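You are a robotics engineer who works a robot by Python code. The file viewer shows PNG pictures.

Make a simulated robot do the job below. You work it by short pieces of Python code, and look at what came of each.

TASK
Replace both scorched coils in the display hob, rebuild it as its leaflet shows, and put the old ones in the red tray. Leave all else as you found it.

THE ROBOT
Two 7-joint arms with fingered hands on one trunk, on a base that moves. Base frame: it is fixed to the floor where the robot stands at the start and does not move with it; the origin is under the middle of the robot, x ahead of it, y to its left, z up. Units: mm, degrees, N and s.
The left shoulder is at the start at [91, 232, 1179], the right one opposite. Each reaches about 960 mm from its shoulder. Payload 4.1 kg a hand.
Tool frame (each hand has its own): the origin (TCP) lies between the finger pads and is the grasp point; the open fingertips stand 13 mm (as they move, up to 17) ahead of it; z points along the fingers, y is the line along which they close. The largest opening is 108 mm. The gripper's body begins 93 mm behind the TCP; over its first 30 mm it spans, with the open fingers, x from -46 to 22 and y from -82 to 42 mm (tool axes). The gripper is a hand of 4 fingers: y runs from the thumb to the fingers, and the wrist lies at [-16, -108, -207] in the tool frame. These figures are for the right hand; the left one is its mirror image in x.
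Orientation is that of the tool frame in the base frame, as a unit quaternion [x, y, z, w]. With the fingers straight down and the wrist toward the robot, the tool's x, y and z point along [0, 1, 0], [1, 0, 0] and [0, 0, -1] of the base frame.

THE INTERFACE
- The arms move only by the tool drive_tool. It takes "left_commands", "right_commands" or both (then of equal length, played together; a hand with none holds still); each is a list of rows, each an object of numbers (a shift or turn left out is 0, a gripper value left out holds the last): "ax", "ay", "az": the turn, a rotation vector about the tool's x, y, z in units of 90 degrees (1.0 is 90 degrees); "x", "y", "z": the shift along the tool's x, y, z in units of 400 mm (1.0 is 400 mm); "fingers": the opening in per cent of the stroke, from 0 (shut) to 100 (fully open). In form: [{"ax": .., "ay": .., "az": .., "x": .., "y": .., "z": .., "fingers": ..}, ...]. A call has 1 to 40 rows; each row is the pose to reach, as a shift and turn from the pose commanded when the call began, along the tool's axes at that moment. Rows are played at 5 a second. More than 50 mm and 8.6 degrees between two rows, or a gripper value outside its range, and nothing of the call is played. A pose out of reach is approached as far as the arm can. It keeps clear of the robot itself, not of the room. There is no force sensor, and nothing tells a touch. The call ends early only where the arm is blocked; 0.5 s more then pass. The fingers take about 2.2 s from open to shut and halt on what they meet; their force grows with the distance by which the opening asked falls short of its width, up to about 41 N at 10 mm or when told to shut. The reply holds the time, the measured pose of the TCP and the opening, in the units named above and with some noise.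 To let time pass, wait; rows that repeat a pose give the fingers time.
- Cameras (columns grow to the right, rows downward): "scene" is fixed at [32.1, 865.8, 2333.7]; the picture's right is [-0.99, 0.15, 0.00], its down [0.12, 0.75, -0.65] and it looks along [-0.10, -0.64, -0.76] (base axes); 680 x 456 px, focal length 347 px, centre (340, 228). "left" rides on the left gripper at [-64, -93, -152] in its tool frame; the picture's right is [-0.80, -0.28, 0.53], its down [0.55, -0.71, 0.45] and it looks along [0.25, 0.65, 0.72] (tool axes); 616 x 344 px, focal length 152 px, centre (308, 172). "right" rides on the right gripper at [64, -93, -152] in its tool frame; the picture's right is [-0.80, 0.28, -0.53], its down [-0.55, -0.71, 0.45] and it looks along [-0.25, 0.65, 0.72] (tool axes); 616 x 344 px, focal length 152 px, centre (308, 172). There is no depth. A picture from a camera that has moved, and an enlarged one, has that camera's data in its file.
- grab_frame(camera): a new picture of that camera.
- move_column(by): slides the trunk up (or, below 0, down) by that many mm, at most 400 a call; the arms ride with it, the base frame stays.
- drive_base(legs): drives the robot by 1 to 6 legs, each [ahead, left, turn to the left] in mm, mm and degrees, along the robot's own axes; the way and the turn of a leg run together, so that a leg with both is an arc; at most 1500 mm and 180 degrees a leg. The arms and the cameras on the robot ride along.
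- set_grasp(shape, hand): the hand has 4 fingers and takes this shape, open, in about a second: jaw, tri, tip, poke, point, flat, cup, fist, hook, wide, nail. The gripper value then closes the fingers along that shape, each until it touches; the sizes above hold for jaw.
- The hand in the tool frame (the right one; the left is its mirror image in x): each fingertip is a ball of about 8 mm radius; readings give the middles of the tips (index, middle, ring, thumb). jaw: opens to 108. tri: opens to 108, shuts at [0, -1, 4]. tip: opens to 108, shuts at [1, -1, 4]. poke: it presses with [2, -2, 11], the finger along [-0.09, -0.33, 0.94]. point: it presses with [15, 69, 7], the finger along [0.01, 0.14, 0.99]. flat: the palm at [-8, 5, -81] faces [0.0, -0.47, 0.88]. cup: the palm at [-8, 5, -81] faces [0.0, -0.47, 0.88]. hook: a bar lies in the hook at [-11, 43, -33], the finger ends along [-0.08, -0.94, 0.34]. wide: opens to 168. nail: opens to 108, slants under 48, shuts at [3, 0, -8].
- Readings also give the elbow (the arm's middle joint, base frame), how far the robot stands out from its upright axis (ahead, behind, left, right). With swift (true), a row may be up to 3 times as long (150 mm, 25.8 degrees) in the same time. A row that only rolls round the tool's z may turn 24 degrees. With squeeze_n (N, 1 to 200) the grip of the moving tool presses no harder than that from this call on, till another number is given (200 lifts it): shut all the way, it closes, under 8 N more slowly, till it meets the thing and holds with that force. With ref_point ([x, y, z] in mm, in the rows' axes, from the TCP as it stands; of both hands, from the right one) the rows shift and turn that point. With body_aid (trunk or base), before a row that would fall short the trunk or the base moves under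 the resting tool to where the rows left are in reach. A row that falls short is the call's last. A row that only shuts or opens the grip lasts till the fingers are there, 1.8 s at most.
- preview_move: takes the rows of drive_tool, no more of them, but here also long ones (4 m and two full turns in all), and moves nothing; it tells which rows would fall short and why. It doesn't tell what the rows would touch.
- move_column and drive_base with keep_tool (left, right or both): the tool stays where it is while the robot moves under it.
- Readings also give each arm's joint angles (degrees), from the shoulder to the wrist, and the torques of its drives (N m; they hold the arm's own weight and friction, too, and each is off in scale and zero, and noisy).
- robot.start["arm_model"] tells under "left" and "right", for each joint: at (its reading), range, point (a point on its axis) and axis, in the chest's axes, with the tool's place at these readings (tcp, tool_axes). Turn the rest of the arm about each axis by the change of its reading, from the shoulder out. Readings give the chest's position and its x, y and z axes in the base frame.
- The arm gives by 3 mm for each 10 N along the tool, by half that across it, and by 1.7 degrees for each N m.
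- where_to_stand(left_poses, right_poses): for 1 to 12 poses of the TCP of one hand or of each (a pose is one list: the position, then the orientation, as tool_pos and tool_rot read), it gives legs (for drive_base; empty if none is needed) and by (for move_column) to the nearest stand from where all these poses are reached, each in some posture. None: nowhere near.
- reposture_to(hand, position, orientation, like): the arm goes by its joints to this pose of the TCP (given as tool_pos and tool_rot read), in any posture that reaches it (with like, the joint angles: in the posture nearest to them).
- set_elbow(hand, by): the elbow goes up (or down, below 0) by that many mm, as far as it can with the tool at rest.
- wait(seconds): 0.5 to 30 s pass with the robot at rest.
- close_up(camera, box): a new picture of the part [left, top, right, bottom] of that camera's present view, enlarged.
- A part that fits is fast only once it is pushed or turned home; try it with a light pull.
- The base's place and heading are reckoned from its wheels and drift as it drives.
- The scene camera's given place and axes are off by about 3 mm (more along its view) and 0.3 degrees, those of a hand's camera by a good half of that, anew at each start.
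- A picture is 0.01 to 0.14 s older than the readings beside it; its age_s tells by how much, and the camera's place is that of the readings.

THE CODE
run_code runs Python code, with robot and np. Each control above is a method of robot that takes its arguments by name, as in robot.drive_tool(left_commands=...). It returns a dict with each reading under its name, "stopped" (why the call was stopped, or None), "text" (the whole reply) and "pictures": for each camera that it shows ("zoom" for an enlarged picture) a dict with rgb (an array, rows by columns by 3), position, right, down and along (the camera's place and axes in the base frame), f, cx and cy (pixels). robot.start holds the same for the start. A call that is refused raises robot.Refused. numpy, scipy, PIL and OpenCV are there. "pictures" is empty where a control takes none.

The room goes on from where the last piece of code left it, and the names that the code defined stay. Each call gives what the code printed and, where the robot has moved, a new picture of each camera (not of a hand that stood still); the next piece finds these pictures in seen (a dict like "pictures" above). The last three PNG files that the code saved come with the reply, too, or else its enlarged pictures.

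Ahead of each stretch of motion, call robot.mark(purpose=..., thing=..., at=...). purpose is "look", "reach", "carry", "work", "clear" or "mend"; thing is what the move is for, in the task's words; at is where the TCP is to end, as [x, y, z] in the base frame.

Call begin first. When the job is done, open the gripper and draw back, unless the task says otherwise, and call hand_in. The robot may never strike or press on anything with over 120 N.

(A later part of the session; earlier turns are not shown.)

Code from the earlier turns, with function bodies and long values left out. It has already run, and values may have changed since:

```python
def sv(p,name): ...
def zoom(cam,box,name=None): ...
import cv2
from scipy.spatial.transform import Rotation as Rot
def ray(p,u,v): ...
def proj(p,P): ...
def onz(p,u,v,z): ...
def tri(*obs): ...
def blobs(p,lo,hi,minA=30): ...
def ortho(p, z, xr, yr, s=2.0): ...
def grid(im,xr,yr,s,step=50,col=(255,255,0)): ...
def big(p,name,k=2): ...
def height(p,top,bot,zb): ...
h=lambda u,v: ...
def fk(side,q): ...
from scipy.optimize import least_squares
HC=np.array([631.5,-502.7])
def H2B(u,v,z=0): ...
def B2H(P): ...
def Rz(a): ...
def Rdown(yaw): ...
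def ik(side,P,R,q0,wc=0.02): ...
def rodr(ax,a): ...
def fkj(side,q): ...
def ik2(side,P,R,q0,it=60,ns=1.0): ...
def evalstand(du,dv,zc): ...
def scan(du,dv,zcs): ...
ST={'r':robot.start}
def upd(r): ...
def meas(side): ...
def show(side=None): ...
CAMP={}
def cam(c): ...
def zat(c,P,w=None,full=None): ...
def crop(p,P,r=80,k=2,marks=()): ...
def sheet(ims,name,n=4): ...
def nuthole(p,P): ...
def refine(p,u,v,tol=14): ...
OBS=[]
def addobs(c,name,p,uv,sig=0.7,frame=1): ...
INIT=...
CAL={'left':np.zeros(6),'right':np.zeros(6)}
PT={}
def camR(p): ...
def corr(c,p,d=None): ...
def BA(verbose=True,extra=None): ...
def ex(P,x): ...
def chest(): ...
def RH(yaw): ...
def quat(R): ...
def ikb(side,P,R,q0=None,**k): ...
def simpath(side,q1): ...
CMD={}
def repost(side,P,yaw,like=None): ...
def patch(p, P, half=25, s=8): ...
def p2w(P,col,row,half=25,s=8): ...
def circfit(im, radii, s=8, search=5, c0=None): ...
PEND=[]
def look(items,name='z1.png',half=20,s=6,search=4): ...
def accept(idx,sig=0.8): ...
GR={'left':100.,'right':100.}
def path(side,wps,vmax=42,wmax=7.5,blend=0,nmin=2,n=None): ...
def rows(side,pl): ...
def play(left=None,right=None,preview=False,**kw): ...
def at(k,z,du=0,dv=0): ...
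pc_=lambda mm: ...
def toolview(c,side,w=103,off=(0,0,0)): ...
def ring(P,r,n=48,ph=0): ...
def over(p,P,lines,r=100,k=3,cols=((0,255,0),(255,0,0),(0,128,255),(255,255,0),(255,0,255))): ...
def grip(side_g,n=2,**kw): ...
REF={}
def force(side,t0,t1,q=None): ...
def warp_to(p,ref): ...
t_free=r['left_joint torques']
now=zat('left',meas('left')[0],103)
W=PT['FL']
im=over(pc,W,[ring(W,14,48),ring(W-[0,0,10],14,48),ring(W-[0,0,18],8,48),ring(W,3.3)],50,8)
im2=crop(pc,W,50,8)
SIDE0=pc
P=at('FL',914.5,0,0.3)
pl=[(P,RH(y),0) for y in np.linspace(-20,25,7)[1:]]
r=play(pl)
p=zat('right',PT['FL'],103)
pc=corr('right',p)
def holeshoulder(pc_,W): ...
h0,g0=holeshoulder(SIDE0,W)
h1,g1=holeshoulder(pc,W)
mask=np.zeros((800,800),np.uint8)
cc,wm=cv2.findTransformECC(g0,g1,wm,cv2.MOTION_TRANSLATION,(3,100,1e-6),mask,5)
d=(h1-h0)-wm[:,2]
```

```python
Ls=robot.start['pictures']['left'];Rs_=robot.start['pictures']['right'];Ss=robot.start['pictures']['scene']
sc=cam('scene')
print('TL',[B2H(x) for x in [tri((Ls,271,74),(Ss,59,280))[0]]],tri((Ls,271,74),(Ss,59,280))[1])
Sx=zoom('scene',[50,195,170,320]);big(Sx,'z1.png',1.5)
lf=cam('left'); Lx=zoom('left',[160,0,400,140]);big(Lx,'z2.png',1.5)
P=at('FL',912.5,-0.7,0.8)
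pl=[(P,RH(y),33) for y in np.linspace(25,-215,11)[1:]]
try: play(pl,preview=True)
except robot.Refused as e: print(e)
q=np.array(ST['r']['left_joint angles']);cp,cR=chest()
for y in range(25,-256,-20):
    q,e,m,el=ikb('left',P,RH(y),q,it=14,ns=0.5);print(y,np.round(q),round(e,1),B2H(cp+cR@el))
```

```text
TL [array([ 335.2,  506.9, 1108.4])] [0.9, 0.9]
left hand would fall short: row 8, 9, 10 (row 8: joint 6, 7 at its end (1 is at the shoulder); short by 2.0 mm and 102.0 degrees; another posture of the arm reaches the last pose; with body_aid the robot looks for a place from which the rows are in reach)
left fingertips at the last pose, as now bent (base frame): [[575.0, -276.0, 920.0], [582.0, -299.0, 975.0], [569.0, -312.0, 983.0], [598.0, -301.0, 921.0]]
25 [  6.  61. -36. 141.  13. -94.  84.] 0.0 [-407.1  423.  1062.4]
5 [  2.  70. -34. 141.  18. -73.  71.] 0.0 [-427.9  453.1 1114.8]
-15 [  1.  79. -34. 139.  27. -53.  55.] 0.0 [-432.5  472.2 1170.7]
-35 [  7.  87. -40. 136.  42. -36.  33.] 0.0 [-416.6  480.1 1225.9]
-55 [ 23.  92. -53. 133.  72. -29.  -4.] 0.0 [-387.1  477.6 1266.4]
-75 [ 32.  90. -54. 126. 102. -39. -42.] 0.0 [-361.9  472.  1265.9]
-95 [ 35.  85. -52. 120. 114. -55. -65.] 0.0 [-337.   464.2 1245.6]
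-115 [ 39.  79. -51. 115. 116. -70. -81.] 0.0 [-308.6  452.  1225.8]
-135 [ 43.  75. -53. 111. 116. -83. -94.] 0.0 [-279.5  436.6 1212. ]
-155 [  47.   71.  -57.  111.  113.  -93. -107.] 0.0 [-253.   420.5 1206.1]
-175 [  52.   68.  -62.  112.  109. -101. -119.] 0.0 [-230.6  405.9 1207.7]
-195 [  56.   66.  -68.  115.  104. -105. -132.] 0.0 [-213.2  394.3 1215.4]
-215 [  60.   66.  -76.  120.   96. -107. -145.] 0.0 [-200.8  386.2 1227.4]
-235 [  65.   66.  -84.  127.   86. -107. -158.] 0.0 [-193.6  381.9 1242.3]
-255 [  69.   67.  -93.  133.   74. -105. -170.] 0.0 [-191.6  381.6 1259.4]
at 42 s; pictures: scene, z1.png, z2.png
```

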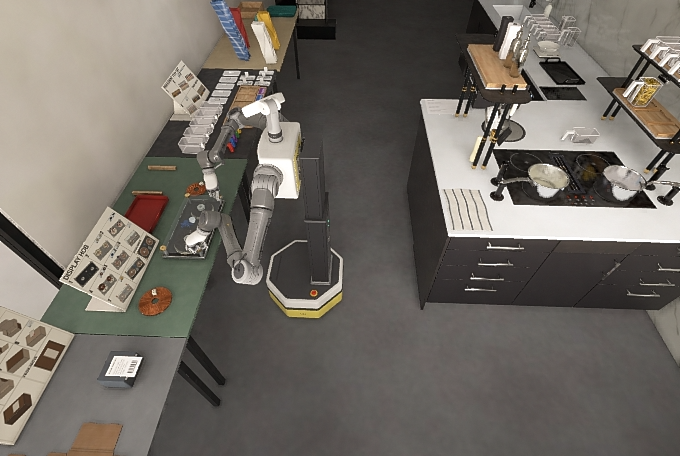

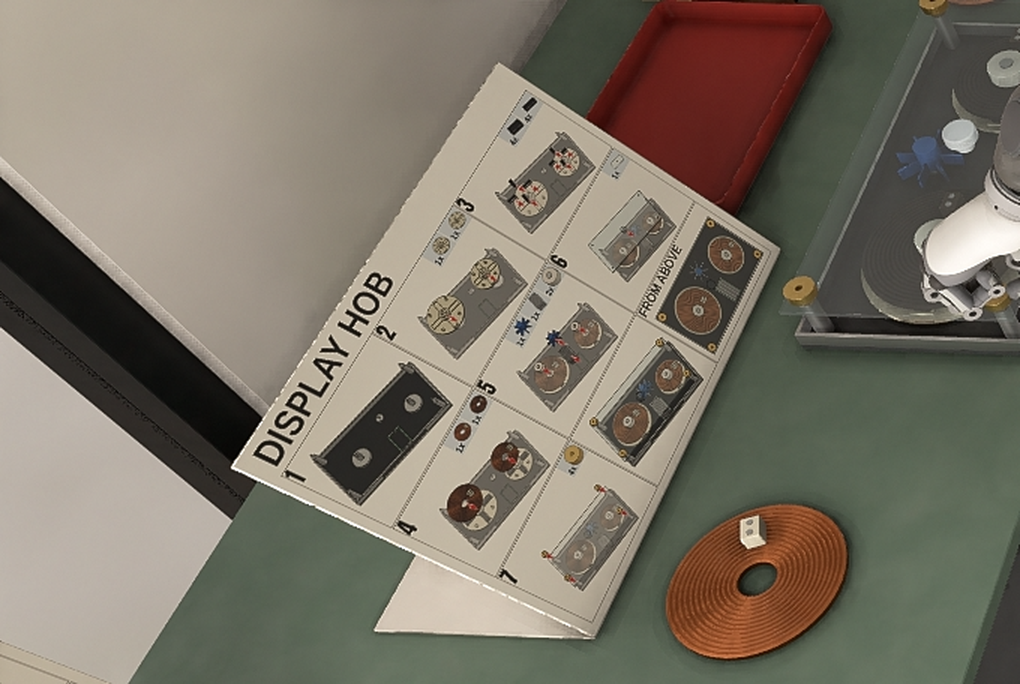

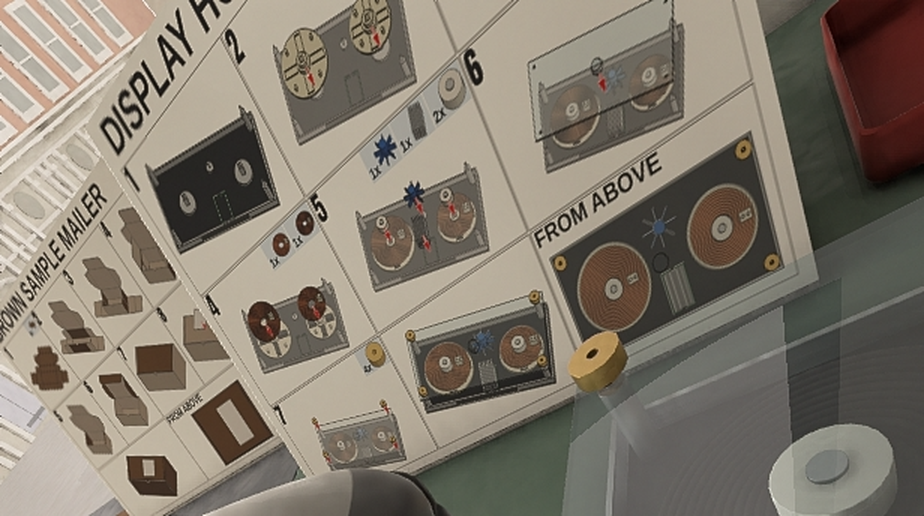

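```python
def rows(side,pl):
    P0,R0_=CMD[side];o=[];prev=np.zeros(3)
    for p,R,g in pl:
        d=R0_.T@(p-P0)/400;a_=Rot.from_matrix(R0_.T@R).as_rotvec(degrees=True);n=np.linalg.norm(a_)
        if n>1e-6:
            a_=min([a_*(1+k*360/n) for k in (-1,0,1)],key=lambda x:np.linalg.norm(x-prev))
        prev=a_;a_=a_/90
        o.append(dict(x=float(d[0]),y=float(d[1]),z=float(d[2]),ax=float(a_[0]),ay=float(a_[1]),az=float(a_[2]),fingers=float(np.clip(g,0,100))))
    return o
def yaws(y0,y1,wmax=21):
    n=int(np.ceil(abs(y1-y0)/wmax+1)); w=np.ones(n); w[0]=w[-1]=0.5
    return y0+(y1-y0)*np.cumsum(w)/w.sum()
P=at('FL',912.5,-0.7,0.8)
pl=[(P,RH(25),33)]+[(P,RH(y),33) for y in yaws(25,-215)]
play(pl,preview=True)
```

```text
every row is in reach
left fingertips at the last pose, as now bent (base frame): [[575.0, -276.0, 920.0], [582.0, -299.0, 975.0], [569.0, -312.0, 983.0], [598.0, -301.0, 921.0]]
at 42 s; pictures: scene
```

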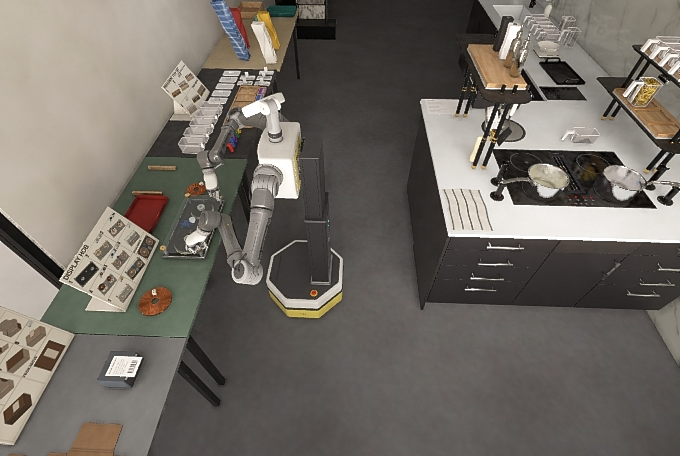

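```python
robot.mark(purpose='work',thing='front left nut of the hob',at=at('FL',910).tolist())
P=at('FL',912.5,-0.7,0.8)
pl=[(P,RH(25),0),(P,RH(25),39)]+[(P,RH(y),39) for y in yaws(25,-215)]+[(at('FL',910.3,-0.7,0.8),RH(-215),39)]
r=play(pl);print(r['text'])
cam('left');cam('right')
look([('left','FL'),('left','BL'),('right','FL'),('right','BR')],'z2.png',half=22,s=6,search=4)
sheet([toolview('left','left',130),toolview('right','left',60)],'z1.png',2)
```

```text
left t 46.8 hob [-85.2 199.8 910.5] err [-0.4 -0.   0.2] rot [-0.1, 0.2, 0.3] w 42.3 tips [-1.3, 27.6, -8.1] [0.6, -29.1, -8.3] q [65, 67, -82, 121, 97, -103, -145]
t: 46.8
left_tool_pos: [585.6, -290.4, 910.5]
left_tool_rot: [-0.378, 0.926, 0.0, -0.002]
left_grip_width: 42.3
left_shape: nail
left_fingertips: [[-1.3, 27.6, -8.1], [8.7, -3.5, -51.4], [27.2, -8.4, -60.1], [0.6, -29.1, -8.3]]
left_joint angles: [64.6, 66.8, -81.6, 121.0, 97.3, -103.1, -145.1]
left_joint torques: [13.65, 9.92, 6.34, -0.16, -0.3, -0.61, -0.1]
left_elbow: [507.7, -89.7, 1246.2]
right_tool_pos: [512.9, -667.7, 910.0]
right_tool_rot: [-0.038, 0.999, 0.002, -0.002]
right_grip_width: 20.4
right_shape: nail
right_fingertips: [[1.7, 18.3, -7.5], [-9.6, -1.8, -62.9], [-27.1, -4.3, -71.4], [0.9, -18.1, -9.3]]
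right_joint angles: [59.9, 49.9, -74.0, 124.7, 85.0, -51.3, -26.0]
right_joint torques: [17.2, 6.27, 9.24, 3.62, -0.39, 0.8, 0.06]
right_elbow: [352.2, -1064.5, 1170.1]
left joints allow a turn about the tool's z of: [40.0, -150.0]
trunk travel left (down, up): [-771.0, 169.0]
robot x, y, heading: [72.4, -539.2, -11.8]
stands out: [598.0, 289.0, 603.0, 525.0]
chest position: [76.9, -537.2, 1263.7]
chest axes: [[0.9788, -0.2049, -0.0043], [0.2049, 0.9788, -0.0005], [0.0043, -0.0003, 1.0]]
0 left FL [-88.1 198.3 923.1] d [-4.  -0.8  0. ] scale 1.015 q 18.5
out left BL
1 right FL [-83.  195.1 923.1] d [ 1.1 -4.   0. ] scale 0.988 q 34.8
2 right BR [  99.3 -185.8  922.9] d [ 1.4 -0.6  0. ] scale 1.011 q 30.9
at 47 s; pictures: scene, left, z2.png, z1.png
```

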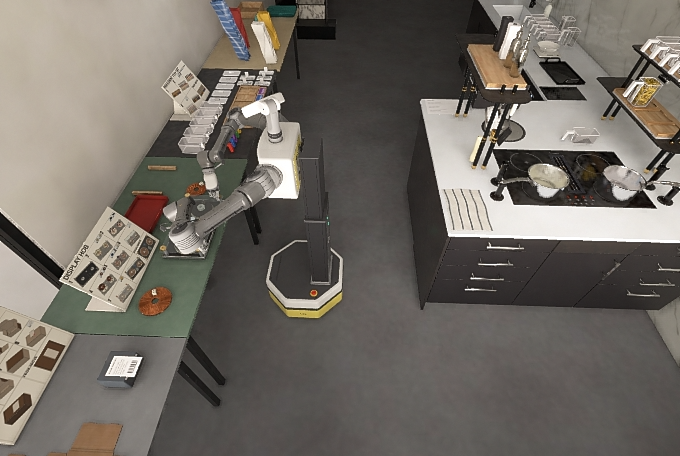

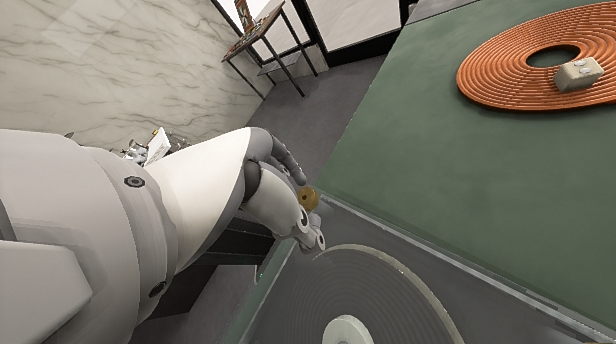

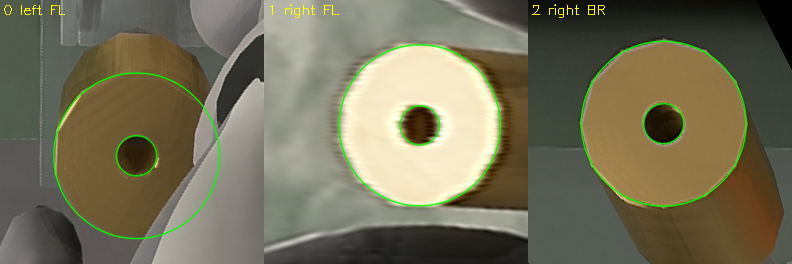

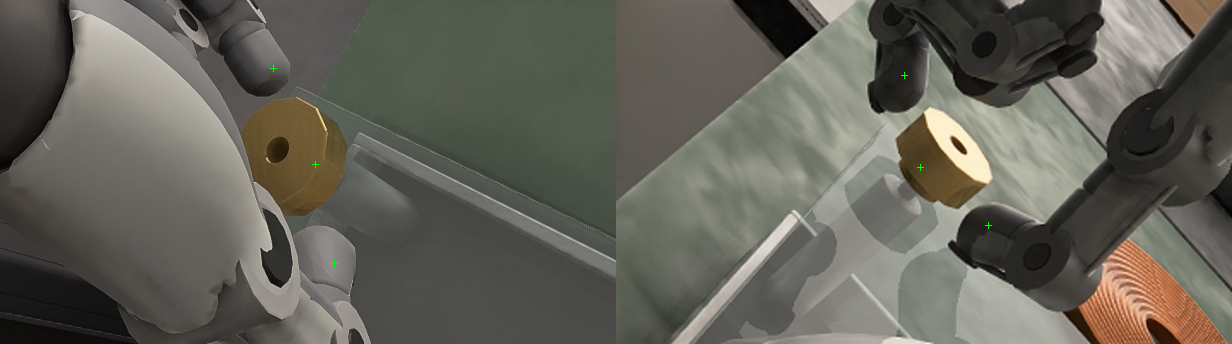

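```python
MNT={'left':dict(position=np.array([-64.3,-93.3,-152.]),right=np.array([-0.797,-0.285,0.5324]),down=np.array([0.5505,-0.7053,0.4465]),along=np.array([0.2484,0.649,0.7191])),
     'right':dict(position=np.array([64.3,-93.3,-152.]),right=np.array([-0.797,0.285,-0.5324]),down=np.array([-0.5505,-0.7053,0.4465]),along=np.array([-0.2484,0.649,0.7191]))}
def intool(c,p):
    q=dict(p);q.update(MNT[c]);return corr(c,q)
def atpose(c,p,pose=None):
    P,R=CMD[c] if pose is None else pose;m=MNT[c]
    q=dict(p);q.update(position=P+R@m['position'],right=R@m['right'],down=R@m['down'],along=R@m['along']);return q
for c in ('left','right'):
    P,R=meas(c);p=CAMP[c]
    print(c,R.T@(p['position']-P),np.degrees(Rot.from_matrix((R.T@camR(p)).T@camR(MNT[c])).as_rotvec()).round(2).tolist(),'vs cmd',CMD[c][1].T@(p['position']-CMD[c][0]))
def tpatch(pt,Pt,half=22,s=6):
    n=int(2*half*s); t=-half+(np.arange(n)+.5)/s
    Y,X=np.meshgrid(-t,t,indexing='ij')
    Q=np.stack([Pt[0]-X,Pt[1]+Y,np.full_like(X,Pt[2])],-1);uv=proj(pt,Q).astype(np.float32)
    return cv2.remap(pt['rgb'],uv[...,0]-.5,uv[...,1]-.5,cv2.INTER_CUBIC)
def inhand(c,p,Pt,rad,half=22,s=6,search=4):
    pt=intool(c,p);im=tpatch(pt,Pt,half,s);ce,sc_,q=circfit(im,rad,s,search)
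    W=np.array([Pt[0]-(ce[0]/s-half),Pt[1]-(ce[1]/s-half),Pt[2]])
    for r in rad: cv2.circle(im,(int(ce[0]*16-8),int(ce[1]*16-8)),int(r*sc_*s*16),(0,255,0),1,cv2.LINE_AA,4)
    return W,sc_,q,im
ims=[]
for c,p in (('left',REF['left']),('left',now),('left',PEND[0][2]),('right',zat('right',meas('right')[0]))):
    W_,sc_,q,im=inhand(c,p,np.array([0,0,-13.]),[3.3,13.6]);print(c,W_,round(sc_,3),round(q));ims.append(im)
sheet(ims,'z1.png',4)
```

```text
left [ -63.1  -92.8 -150.5] [-0.01, 0.03, 0.09] vs cmd [ -63.9  -92.4 -150.3]
right [  64.9  -94.  -152.8] [0.12, -0.04, -0.15] vs cmd [  62.8  -95.6 -152.2]
left [  1.1   3.7 -13. ] 1.012 17
left [  0.9   3.  -13. ] 1.011 17
left [  2.2   1.7 -13. ] 1.021 18
right [  0.1   0.2 -13. ] 0.999 18
at 47 s; pictures: z1.png
```

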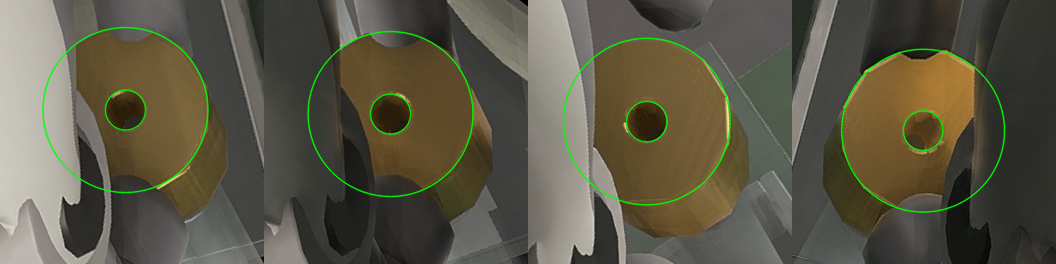

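```python
def rise(ref=SIDE0):
    cam('right');p=zat('right',PT['FL'],103);pc=corr('right',p)
    # same crop centre in the full picture as the reference
    pc2=dict(pc);pc2.update({k:ref[k] for k in ('position','right','down','along')})
    im=crop(pc2,W,50,8);g1=im.astype(np.float32).mean(2);h0,g0=holeshoulder(ref,W)
    wm=np.eye(2,3,dtype=np.float32);cc,wm=cv2.findTransformECC(g0,g1,wm,cv2.MOTION_TRANSLATION,(3,100,1e-6),mask,5)
    w2=np.eye(2,3,dtype=np.float32)
    t=g0[360:475,340:445];res=cv2.matchTemplate(g1,t,cv2.TM_CCOEFF_NORMED);_,mx,_,loc=cv2.minMaxLoc(res)
    d=np.array(loc)-[340,360]-wm[:,2]
    print('rise',round(float(d@np.array([.75,-.66]))/17.9,2),'side',round(float(d@np.array([.66,.75]))/17.9,2),round(cc,2),round(mx,2));return im
W=PT['FL'].copy()
robot.mark(purpose='work',thing='front left nut of the hob',at=at('FL',914).tolist())
P0=at('FL',910.8,-0.7,0.8);P=at('FL',914,-0.7,0.8)
r=play([(P0,RH(-215),0)]*2+[(P,RH(-215),0)]+[(P,RH(y),0) for y in yaws(-215,-95,18)],squeeze_n=25)
print(force('left',t_free,r['left_joint torques'])[0])
im1=rise();cam('left')
sheet([im1,toolview('left','left',130)],'z1.png',2)
```

```text
left t 50.7 hob [-84.7 199.6 911.3] err [ 0.2 -0.2 -2.7] rot [0.1, 0.2, -0.1] w 22.4 tips [-2.2, 17.9, -9.4] [-0.4, -17.2, -9.1] q [54, 88, -75, 120, 121, -47, -71]
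[ 3.5 -6.8 -5.8]
rise -8.03 side -19.23 0.97 0.57
at 51 s; pictures: scene, left, z1.png
```

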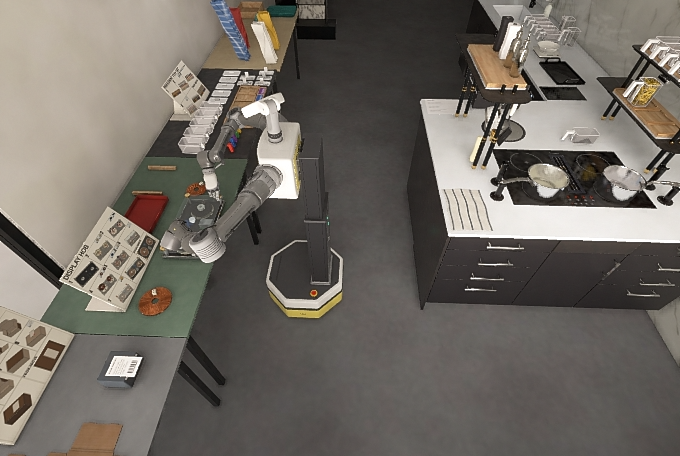

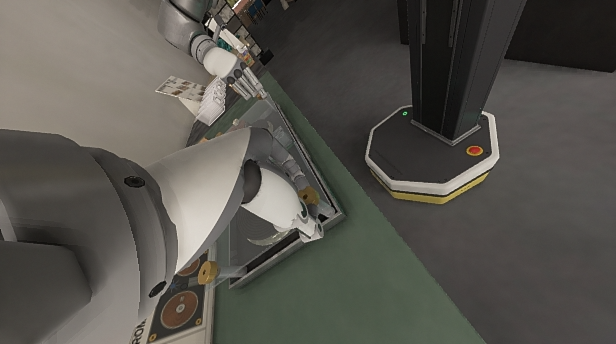

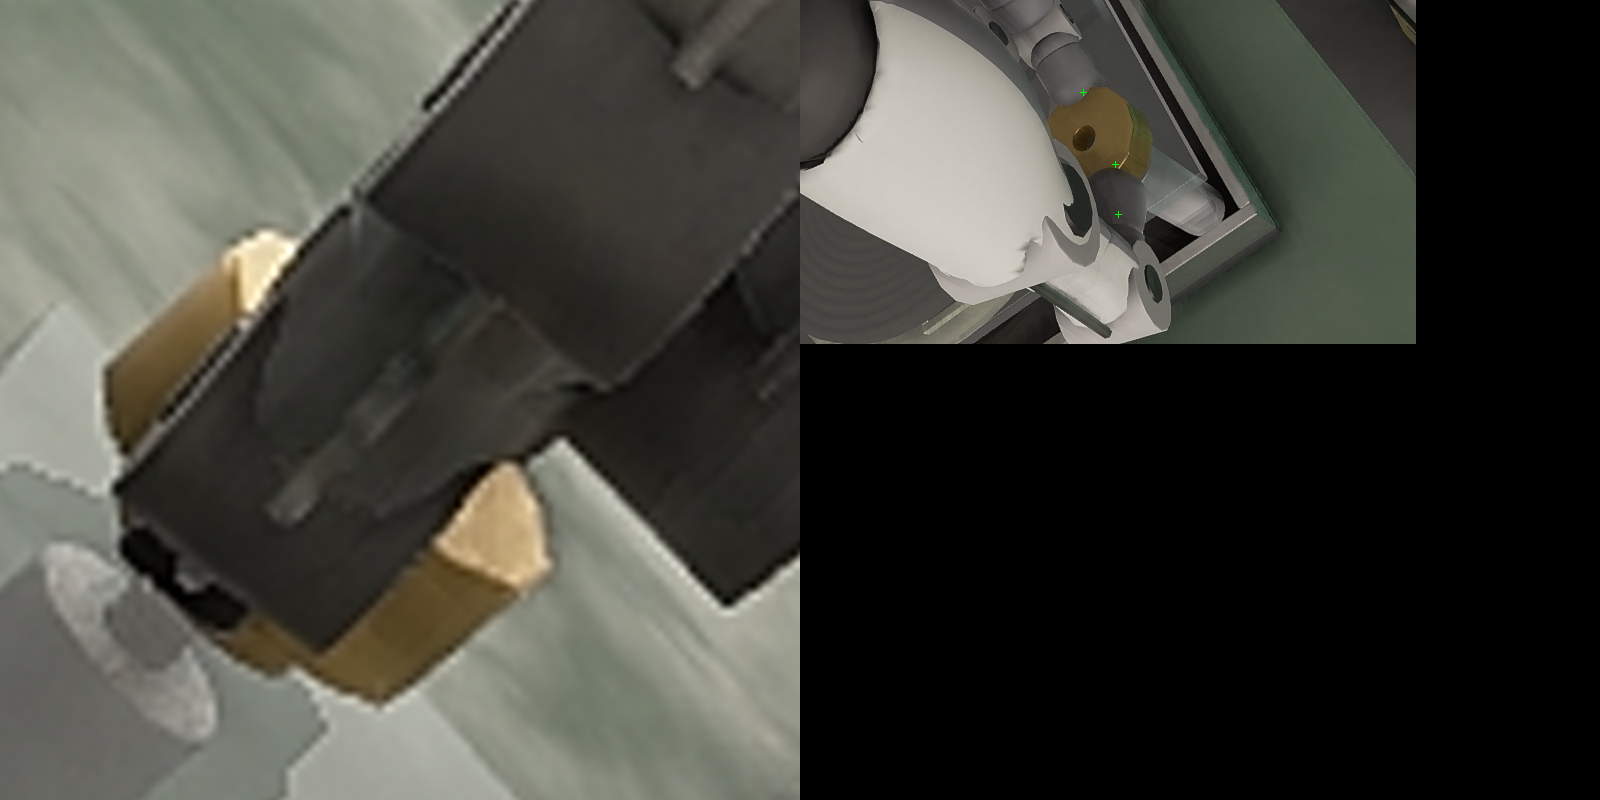

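```python
pl=[(P,RH(y),0) for y in yaws(-95,25,18)]
r=play(pl)
im1=rise();cam('left')
sheet([im1,toolview('left','left',130)],'z1.png',2)
```

```text
left t 53.0 hob [-86.1 198.  912.4] err [-1.3 -1.8 -1.6] rot [-0.2, 0.2, -0.2] w 21.5 tips [-2.0, 19.0, -9.2] [-0.4, -17.2, -9.1] q [19, 76, -56, 143, 15, -85, 102]
rise 0.76 side -0.04 0.97 0.99
at 53 s; pictures: scene, left, z1.png
```

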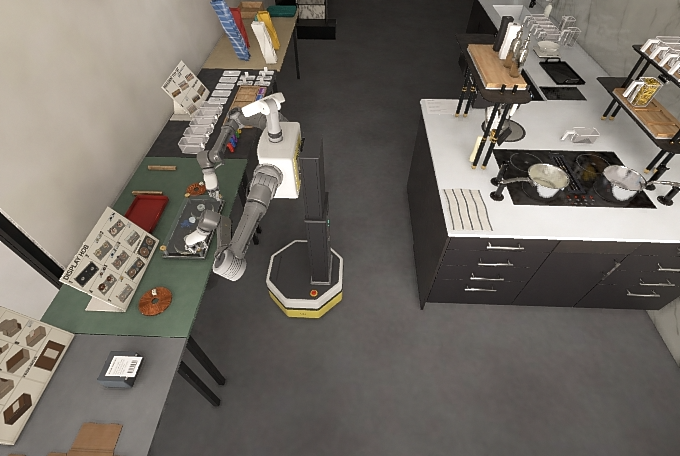

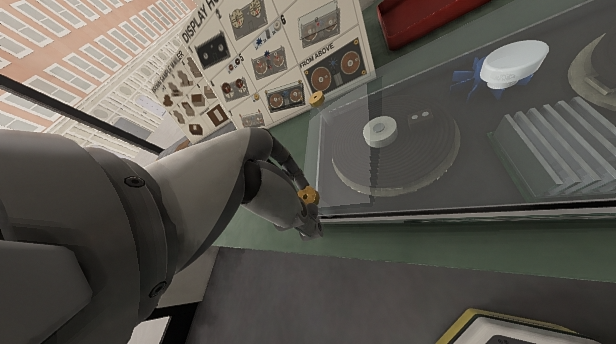

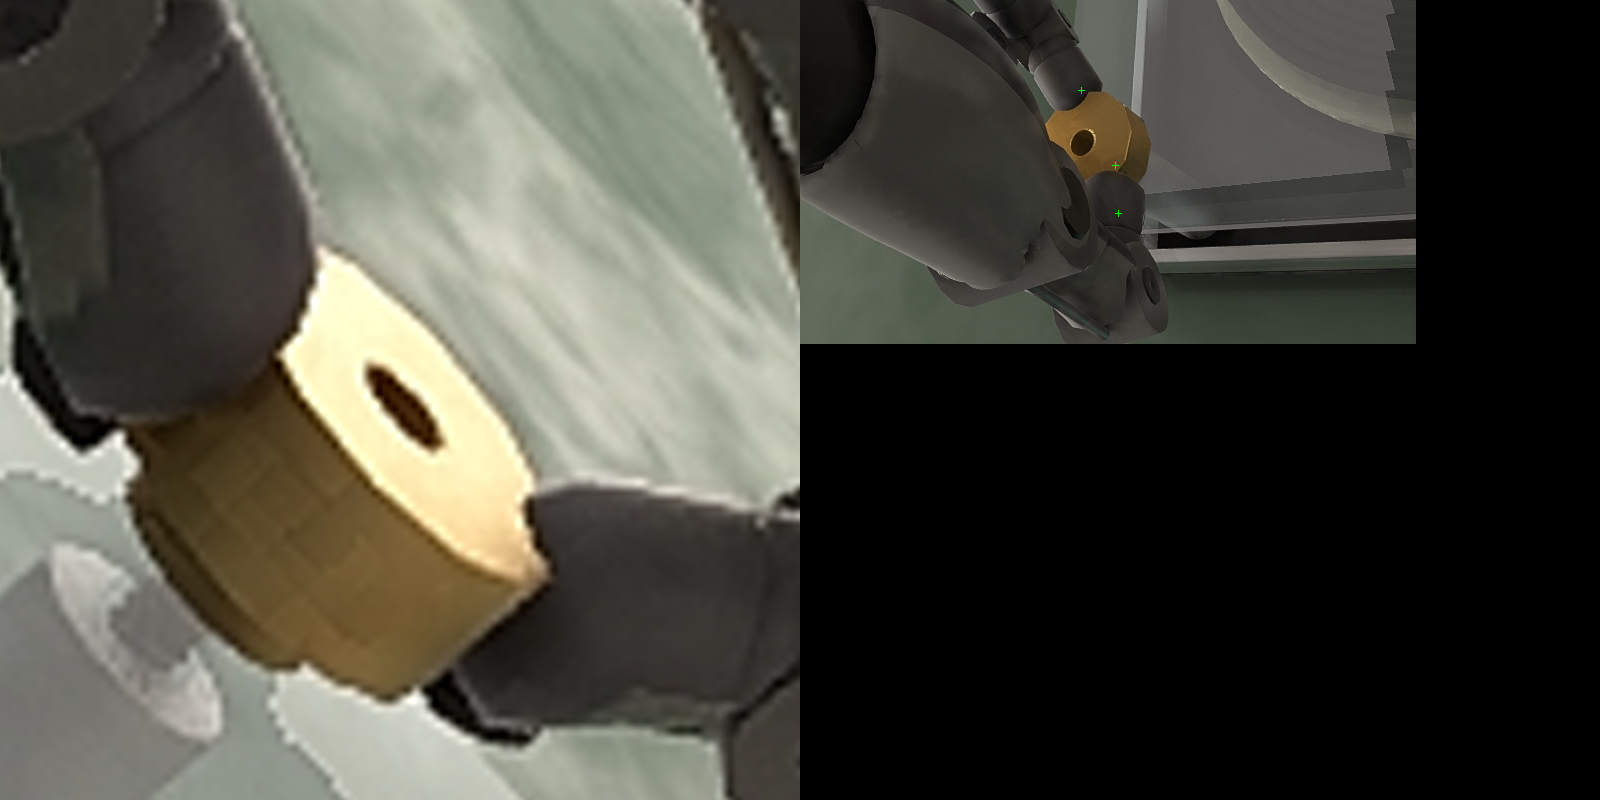

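```python
CEN={'FL':at('FL',0,-0.9,0.4),'FR':at('FR',0,0.5,0),'BL':at('BL',0,-0.5,0.4),'BR':at('BR',0,0.5,0)}
YAW={'left':25.,'right':105.}; TURN={'FL':370.,'FR':0.,'BL':0.,'BR':0.}
OPEN=39
def yawsn(y0,y1,n):
    w=np.ones(n); w[0]=w[-1]=0.5
    return y0+(y1-y0)*np.cumsum(w)/w.sum()
def Z(k,z): P=CEN[k].copy();P[2]=z;return P
ZG=910.5
def half(spec,wmax=19,pull=3.5,preview=False,**kw):
    """spec: side -> (nut, 'turn'|'back'|'hold', end yaw)"""
    n=max(int(np.ceil(abs(v[2]-YAW[s_])/wmax+1)) for s_,v in spec.items());pl={}
    for s_,(k,mode,y1) in spec.items():
        y0=YAW[s_];R=RH(y0);zg=ZG+TURN[k]/360
        if mode=='turn':
            zt=zg+pull+(y1-y0)/720
            pl[s_]=[(Z(k,zg),R,GR[s_]),(Z(k,zg),R,0),(Z(k,zg),R,0),(Z(k,zt),R,0)]+[(Z(k,zt),RH(y),0) for y in yawsn(y0,y1,n)]
        else:
            zo=zg+1.5
            pl[s_]=[(Z(k,zo),R,GR[s_]),(Z(k,zo),R,OPEN),(Z(k,zo),R,OPEN),(Z(k,zo),R,OPEN)]+[(Z(k,zo),RH(y),OPEN) for y in yawsn(y0,y1,n)]
    r=play(**pl,preview=preview,**kw)
    if not preview:
        for s_,(k,mode,y1) in spec.items():
            if mode=='turn': TURN[k]+=y1-YAW[s_]
            YAW[s_]=y1
        print(TURN)
    return r
q=np.array(ST['r']['right_joint angles']);cp,cR=chest()
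for ys in (range(105,276,20),range(105,-30,-20)):
    q=np.array(ST['r']['right_joint angles'])
    for y in ys:
        q,e,m,el=ikb('right',Z('FR',912),RH(y),q,it=14,ns=0.5);print(y,np.round(q),round(e,1),B2H(cp+cR@el))
half({'left':('FL','back',-215),'right':('FR','turn',255)},preview=True)
```

```text
105 [ 60.  50. -74. 124.  85. -51. -26.] 0.0 [-165.3 -600.9 1172.9]
125 [ 64.  46. -74. 117. 101. -60. -52.] 0.0 [-142.7 -574.  1184.5]
145 [ 67.  41. -73. 110. 109. -72. -71.] 0.0 [-123.6 -541.2 1186.7]
165 [ 70.  36. -75. 105. 113. -83. -87.] 0.0 [-107.1 -506.1 1190.8]
185 [  73.   31.  -78.  103.  113.  -91. -102.] 0.0 [ -94.1 -472.1 1199.4]
205 [  77.   28.  -82.  102.  111.  -98. -116.] 0.0 [ -84.4 -441.7 1212.8]
225 [  81.   25.  -87.  105.  108. -101. -130.] 0.0 [ -77.8 -416.2 1230.2]
245 [  85.   23.  -93.  109.  102. -102. -143.] 0.0 [ -73.7 -396.2 1250.7]
265 [  89.   22.  -99.  115.   94. -100. -155.] 0.0 [ -71.7 -381.5 1273.3]
105 [ 60.  50. -74. 124.  85. -51. -26.] 0.0 [-165.3 -600.9 1172.9]
85 [ 54.  51. -74. 130.  62. -50.   3.] 0.0 [-188.5 -617.2 1148.9]
65 [ 46.  49. -71. 134.  41. -58.  28.] 0.0 [-212.7 -616.9 1105.7]
45 [ 40.  44. -69. 136.  26. -72.  48.] 0.0 [-228.4 -598.9 1063.1]
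25 [ 37.  37. -69. 136.  15. -88.  65.] 0.0 [-234.2 -566.4 1027.4]
5 [  36.   30.  -70.  134.    8. -105.   79.] 0.0 [-235.3 -523.2  998.3]
-15 [  36.   23.  -70.  130.    5. -115.   94.] 31.6 [-231.4 -478.7  981.8]
every row is in reach
left fingertips at the last pose, as now bent (base frame): [[574.0, -276.0, 922.0], [581.0, -299.0, 977.0], [569.0, -313.0, 984.0], [598.0, -302.0, 922.0]]
right fingertips at the last pose, as now bent (base frame): [[506.0, -684.0, 922.0], [505.0, -661.0, 977.0], [490.0, -652.0, 985.0], [521.0, -651.0, 923.0]]
at 53 s; pictures: scene
```

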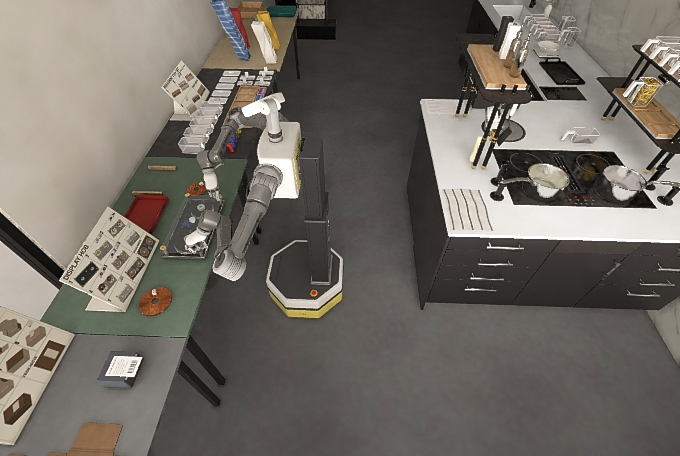

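```python
robot.mark(purpose='work',thing='front nuts of the hob',at=Z('FR',914).tolist())
r=half({'left':('FL','back',-215),'right':('FR','turn',255)})
ims=[]
for c in ('left','right'):
    cam(c);W_,sc_,q,im=inhand(c,zat(c,meas(c)[0]),np.array([0,0,-13.]),[3.3,13.6],search=6);print(c,W_,round(sc_,3),round(q));ims.append(im)
sheet(ims,'z1.png',4)
```

```text
left t 58.3 hob [-84.5 200.6 912.6] err [ 0.6  1.2 -0.4] rot [-0.2, 0.3, 0.2] w 43.5 tips [-1.4, 29.6, -8.5] [0.5, -29.8, -9.0] q [66, 67, -83, 121, 98, -102, -145]
right t 58.3 hob [ -86.4 -184.   912.2] err [-0.4 -0.1 -2. ] rot [-0.5, 0.1, 0.5] w 19.7 tips [2.0, 18.1, -7.2] [0.9, -17.2, -8.8] q [89, 22, -98, 112, 100, -99, -149]
{'FL': 370.0, 'FR': 150.0, 'BL': 0.0, 'BR': 0.0}
left [  1.4   0.1 -13. ] 1.002 19
right [ -0.1  -0.4 -13. ] 0.994 13
at 58 s; pictures: scene, right, left, z1.png
```

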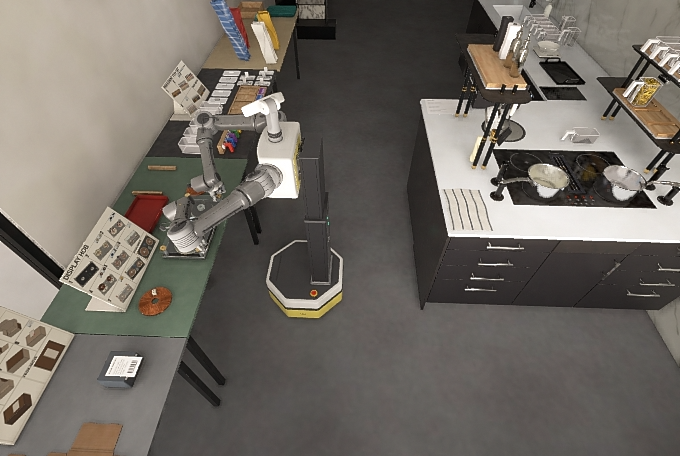

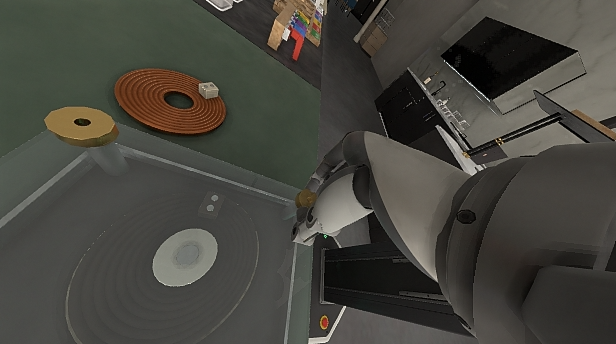

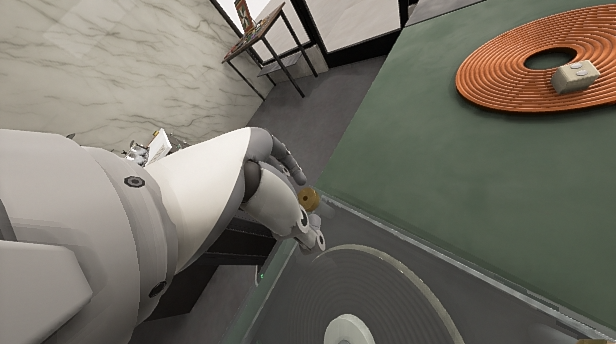

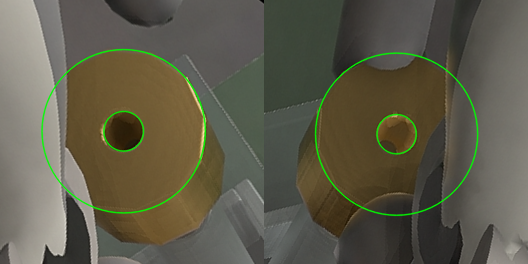

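```python
look([('left','FL',PT['FL']+[0,0,1.03]),('left','nL1'),('left','nL2'),('left','postL'),('right','FR',PT['FR']+[0,0,.42]),('right','BR'),('right','postR'),('right','oR1'),('right','oR2'),('right','nS1'),('right','nS2')],'z1.png',half=20,s=6,search=4)
```

```text
0 left FL [-87.  199.5 924.1] d [-2.9  0.5  0. ] scale 1.008 q 18.6
1 left nL1 [ 76.1 428.7 873. ] d [-2.9  2.4  0. ] scale 1.074 q 13.9
2 left nL2 [ 79.7 419.3 872.9] d [-3.1  2.4  0. ] scale 1.079 q 13.5
out left postL
3 right FR [ -89.5 -186.5  923.4] d [-3.1 -2.6  0. ] scale 1.020 q 13.1
4 right BR [  96.9 -187.9  922.9] d [-1.1 -2.7  0. ] scale 1.022 q 26.6
5 right postR [   4.1 -119.2  900. ] d [-1.9 -1.7  0. ] scale 0.986 q 8.2
6 right oR1 [   3.8 -158.8  897.8] d [-2.1 -2.5  0. ] scale 1.120 q 11.8
7 right oR2 [   3.8 -168.9  897.8] d [-2.1 -2.5  0. ] scale 1.110 q 11.9
8 right nS1 [  80.9 -342.9  873. ] d [-1.5 -4.   0. ] scale 1.129 q 10.5
9 right nS2 [  75.5 -351.2  873. ] d [-1.8 -3.8  0. ] scale 1.221 q 12.7
at 58 s; pictures: z1.png
```

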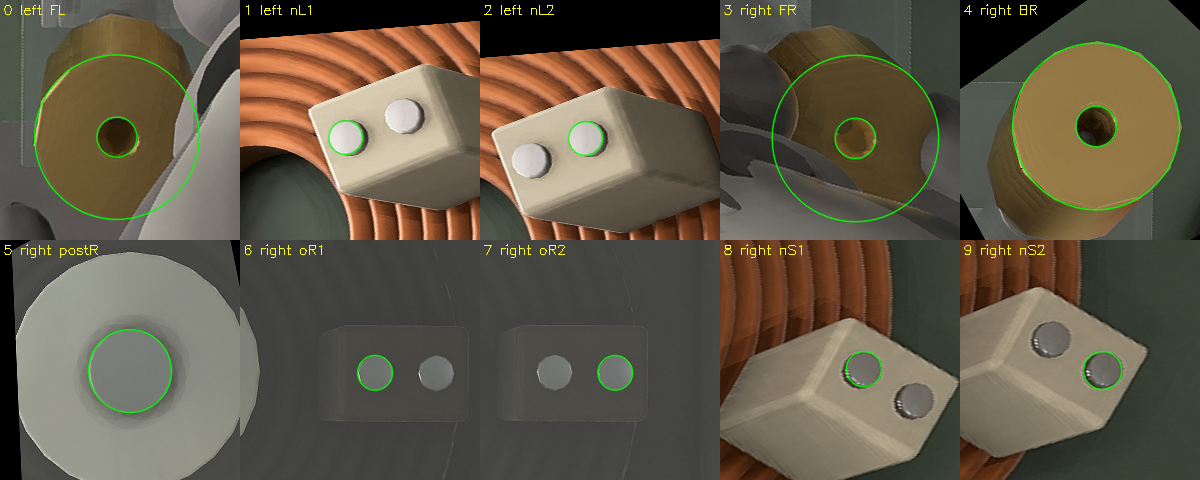

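```python
import inspect
accept(range(10),1.2); OBS[-10]['dz']=1.03; OBS[-7]['dz']=0.42
def BA(verbose=True,extra=None):
    names=sorted({o['name'] for o in OBS}); views=sorted({tuple(o['p']['position']) for o in OBS})
    vi={v:i for i,v in enumerate(views)}; ni={n:i for i,n in enumerate(names)}
    P0=np.array([PT[n] if n in PT else INIT[n] for n in names])
    x0=np.r_[CAL['left'],CAL['right'],np.zeros(6),np.zeros(6*len(views)),P0.ravel()]
    Rs=np.array([(lambda u:u[0]@u[2])(np.linalg.svd(camR(o['p']))) for o in OBS]);Ps=np.array([o['p']['position'] for o in OBS])
    ci=np.array([o['c']=='right' for o in OBS]).astype(int);vv=np.array([vi[tuple(o['p']['position'])] for o in OBS]);nn=np.array([ni[o['name']] for o in OBS]);fr=np.array([o['frame'] for o in OBS])
    F=np.array([o['p']['f'] for o in OBS]);C=np.array([[o['p']['cx'],o['p']['cy']] for o in OBS]);UV=np.array([o['uv'] for o in OBS]);SG=np.array([o['sig'] for o in OBS]);nv=len(views)
    DZ=np.array([[0,0,o.get('dz',0)] for o in OBS])
    def res(x):
        d=x[:12].reshape(2,6)[ci]+x[18:18+6*nv].reshape(-1,6)[vv]; P=x[18+6*nv:].reshape(-1,3)[nn]+DZ
        c0=np.r_[HC,900]; m=fr==0
        P[m]=Rot.from_rotvec(np.radians(x[15:18])).apply(P[m]-c0)+c0+x[12:15]
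        q=np.einsum('nji,nj->ni',Rs,P-Ps)-d[:,:3]; q=Rot.from_rotvec(np.radians(d[:,3:])).inv().apply(q)
        return (C+F[:,None]*q[:,:2]/q[:,2:]-UV)/SG[:,None]
    def f(x):
        P=x[18+6*nv:].reshape(-1,3)
        r=[res(x).ravel(),x[:12]/np.tile([1.7]*3+[.17]*3,2),x[12:18]/[10,10,.5,.05,.05,1],(x[18:18+6*nv].reshape(-1,6)/([.9]*3+[.08]*3)).ravel(),((P-P0)/30).ravel()]
        if extra: r.append(np.array(extra({n:P[i] for n,i in ni.items()},x)))
        return np.concatenate(r)
    s=least_squares(f,x0,loss='soft_l1',f_scale=2);x=s.x
    CAL['left']=x[:6].copy();CAL['right']=x[6:12].copy()
    cov=np.sqrt(np.diag(np.linalg.inv(s.jac.T@s.jac)))
    for n,i in ni.items(): PT[n]=x[18+6*nv+3*i:][:3].copy()
    if verbose:
        print('cal',np.round(x[:12],2).tolist(),'+-',np.round(cov[:12],2).tolist(),'cost',round(s.cost,1),len(OBS))
        print('; '.join(f"{n} {B2H(PT[n])}" for n,i in ni.items()))
        for o,e in zip(OBS,res(x)):
            if np.abs(e).max()>2.5: print('  outlier',o['c'],o['name'],o['p']['position'],e*o['sig'])
        print('view dev',np.round(np.abs(x[18:18+6*nv].reshape(-1,6)).max(0),2).tolist())
    return s
s=BA(extra=ex)
def check(ks=None):
    ims=[]
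    for c in ks or ('left','right'):
        cam(c);W_,sc_,q,im=inhand(c,zat(c,meas(c)[0]),np.array([0,0,-13.]),[3.3,13.6],search=6);print(c,'in hand',W_,round(sc_,3),round(q));ims.append(im)
    return ims
robot.mark(purpose='work',thing='front nuts of the hob',at=Z('FL',915).tolist())
r=half({'left':('FL','turn',25),'right':('FR','back',15)},pull=4)
ims=check()
ims.append(crop(corr('right',zat('right',PT['FL'])),PT['FL'],66,2))
sheet(ims,'z1.png',4)
```

```text
cal [-1.13, 1.46, -0.71, -0.12, 0.04, -0.07, 1.01, 0.46, 1.21, 0.02, 0.02, -0.0] +- [0.9, 0.84, 1.06, 0.09, 0.09, 0.08, 0.85, 0.76, 1.01, 0.08, 0.08, 0.07] cost 18.0 65
BL [ 98.9 197.7 923.6]; BR [  96.8 -185.7  923.6]; FL [-85.1 199.2 923.7]; FR [ -87.3 -184.6  923.6]; knob [  5.9   6.  933.1]; nL1 [ 77.9 426.4 874.2]; nL2 [ 81.5 417.  874.2]; nS1 [  81.3 -339.2  874.2]; nS2 [  76.1 -347.6  874.1]; oL1 [  6.5  72.8 898.7]; oL2 [  6.5  63.  898.7]; oR1 [   4.9 -157.   898.7]; oR2 [   4.9 -167.1  898.7]; postL [  6.1 110.7 900.3]; postR [   5.1 -118.   900.4]; r1a [ 474.  -248.9  870.4]; r1b [ 474.3 -262.9  869.5]; r1c [ 290.9 -248.8  871.8]; r1d [ 291.4 -262.   872. ]
view dev [1.3, 1.12, 0.67, 0.04, 0.03, 0.07]
left t 64.7 hob [-84.5 196.2 912.1] err [ 0.5 -3.3 -3.8] rot [-0.1, -0.4, 0.3] w 19.3 tips [-3.2, 17.3, -7.8] [-1.1, -16.6, -8.8] q [18, 75, -55, 143, 14, -86, 102]
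right t 64.7 hob [ -86.7 -184.5  913.8] err [-0.8 -0.5  1.4] rot [0.1, 0.1, -0.1] w 42.1 tips [0.1, 27.9, -7.8] [-0.5, -30.1, -9.5] q [50, 40, -83, 137, 15, -92, 88]
{'FL': 610.0, 'FR': 150.0, 'BL': 0.0, 'BR': 0.0}
left in hand [  3.    0.4 -13. ] 1.007 17
right in hand [  1.   -4.6 -13. ] 1.004 15
at 65 s; pictures: scene, right, left, z1.png
```

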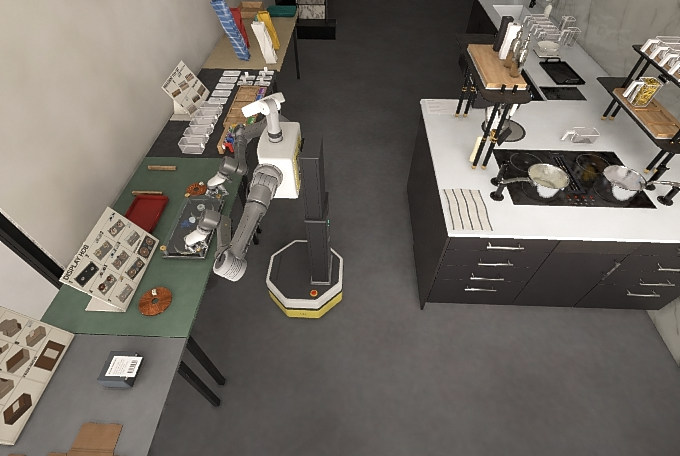

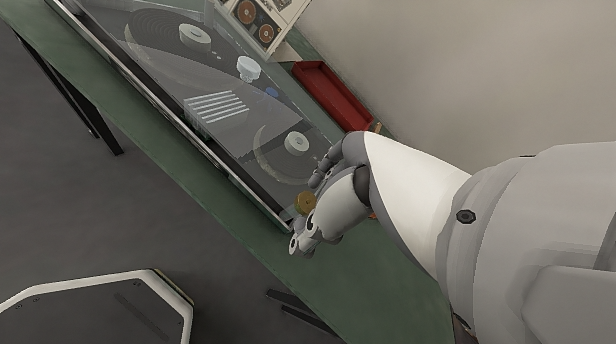

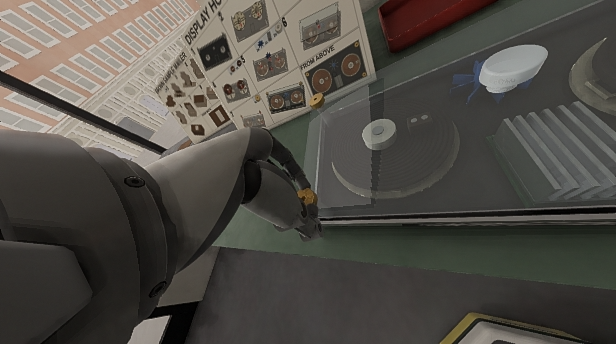

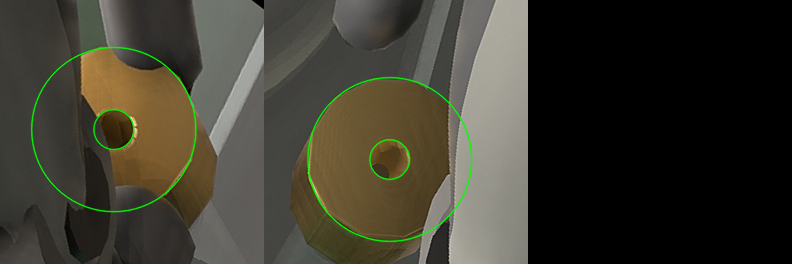

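```python
BT={'left':np.array([-1.3,0.6,0]),'right':np.array([1.2,0.,0])}
for k in CEN: CEN[k]=PT[k].copy()
CEN['FR']=at('FR',0,-0.5,0)
def rows(side,pl,ref=np.zeros(3)):
    P0,R0_=CMD[side];o=[];prev=np.zeros(3)
    for p,R,g in pl:
        d=R0_.T@(p+R@ref-P0-R0_@ref)/400;a_=Rot.from_matrix(R0_.T@R).as_rotvec(degrees=True);n=np.linalg.norm(a_)
        if n>1e-6:
            a_=min([a_*(1+k*360/n) for k in (-1,0,1)],key=lambda x:np.linalg.norm(x-prev))
        prev=a_;a_=a_/90
        o.append(dict(x=float(d[0]),y=float(d[1]),z=float(d[2]),ax=float(a_[0]),ay=float(a_[1]),az=float(a_[2]),fingers=float(np.clip(g,0,100))))
    return o
def NP(s_,k,z,y,g):
    R=RH(y); return (Z(k,z)-R@BT[s_],R,g)
def half(spec,wmax=19,pull=3.0,preview=False,**kw):
    n=max(int(np.ceil(abs(v[2]-YAW[s_])/wmax+1)) for s_,v in spec.items());pl={}
    for s_,(k,mode,y1) in spec.items():
        y0=YAW[s_];zg=ZG+TURN[k]/360
        if mode=='turn':
            zt=zg+pull+(y1-y0)/720
            pl[s_]=[NP(s_,k,zg,y0,GR[s_]),NP(s_,k,zg,y0,0),NP(s_,k,zg,y0,0),NP(s_,k,zg,y0,0)]+[NP(s_,k,zg+(zt-zg)*(i+1)/n,y,0) for i,y in enumerate(yawsn(y0,y1,n))]
        else:
            zo=zg+1.5
            pl[s_]=[NP(s_,k,zo,y0,GR[s_])]+[NP(s_,k,zo,y0,OPEN)]*3+[NP(s_,k,zo,y,OPEN) for y in yawsn(y0,y1,n)]
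    r=play(**pl,preview=preview,**kw)
    if not preview:
        for s_,(k,mode,y1) in spec.items():
            if mode=='turn': TURN[k]+=y1-YAW[s_]
            YAW[s_]=y1
        print(TURN)
    return r
try:
    half({'left':('FL','back',-215),'right':('FR','turn',255)},preview=True)
except robot.Refused as e: print(e)
p1=zat('scene',H2B(92,192,927),full=cam('scene'));print(B2H(onz(p1,*nuthole(p1,H2B(92,192,927)),927)))
```

```text
every row is in reach
left fingertips at the last pose, as now bent (base frame): [[575.0, -278.0, 922.0], [581.0, -301.0, 978.0], [569.0, -315.0, 985.0], [598.0, -304.0, 923.0]]
right fingertips at the last pose, as now bent (base frame): [[497.0, -692.0, 922.0], [502.0, -659.0, 965.0], [488.0, -649.0, 974.0], [522.0, -639.0, 923.0]]
[ 92.2 191.7 927. ]
at 65 s; pictures: scene, 243_zoom.png
```

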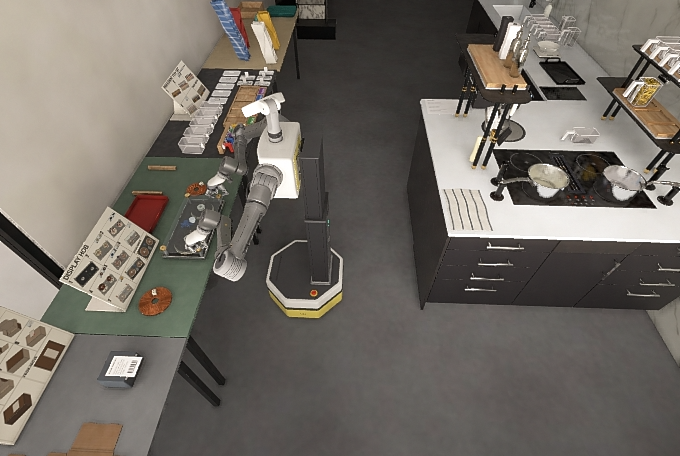

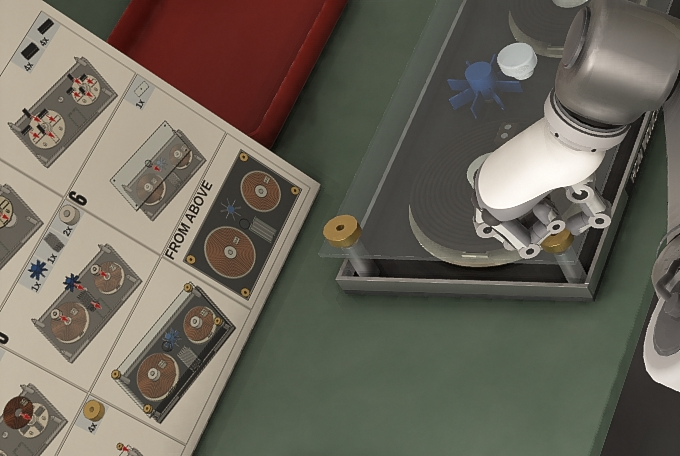

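```python
robot.mark(purpose='work',thing='front nuts of the hob',at=Z('FR',914).tolist())
try:
    r=half({'left':('FL','back',-215),'right':('FR','turn',255)})
    sheet(check(),'z1.png',4)
except robot.Refused as e: print('refused',e)
```

```text
left t 70.0 hob [-85.1 196.4 912.7] err [ 0.3 -1.4 -1. ] rot [0.1, 0.2, 0.1] w 43.1 tips [-0.8, 28.9, -7.8] [1.3, -29.4, -9.1] q [65, 66, -82, 122, 98, -103, -144]
right t 70.0 hob [ -87.4 -183.8  912.6] err [ 1.5  0.5 -1.6] rot [0.2, 0.1, -0.2] w 20.3 tips [2.2, 17.2, -8.5] [0.5, -18.0, -8.5] q [90, 22, -98, 113, 101, -97, -149]
{'FL': 610.0, 'FR': 390.0, 'BL': 0.0, 'BR': 0.0}
left in hand [ -2.7   1.3 -13. ] 1.0 20
right in hand [  1.2  -2.1 -13. ] 0.992 14
at 70 s; pictures: scene, right, left, z1.png
```

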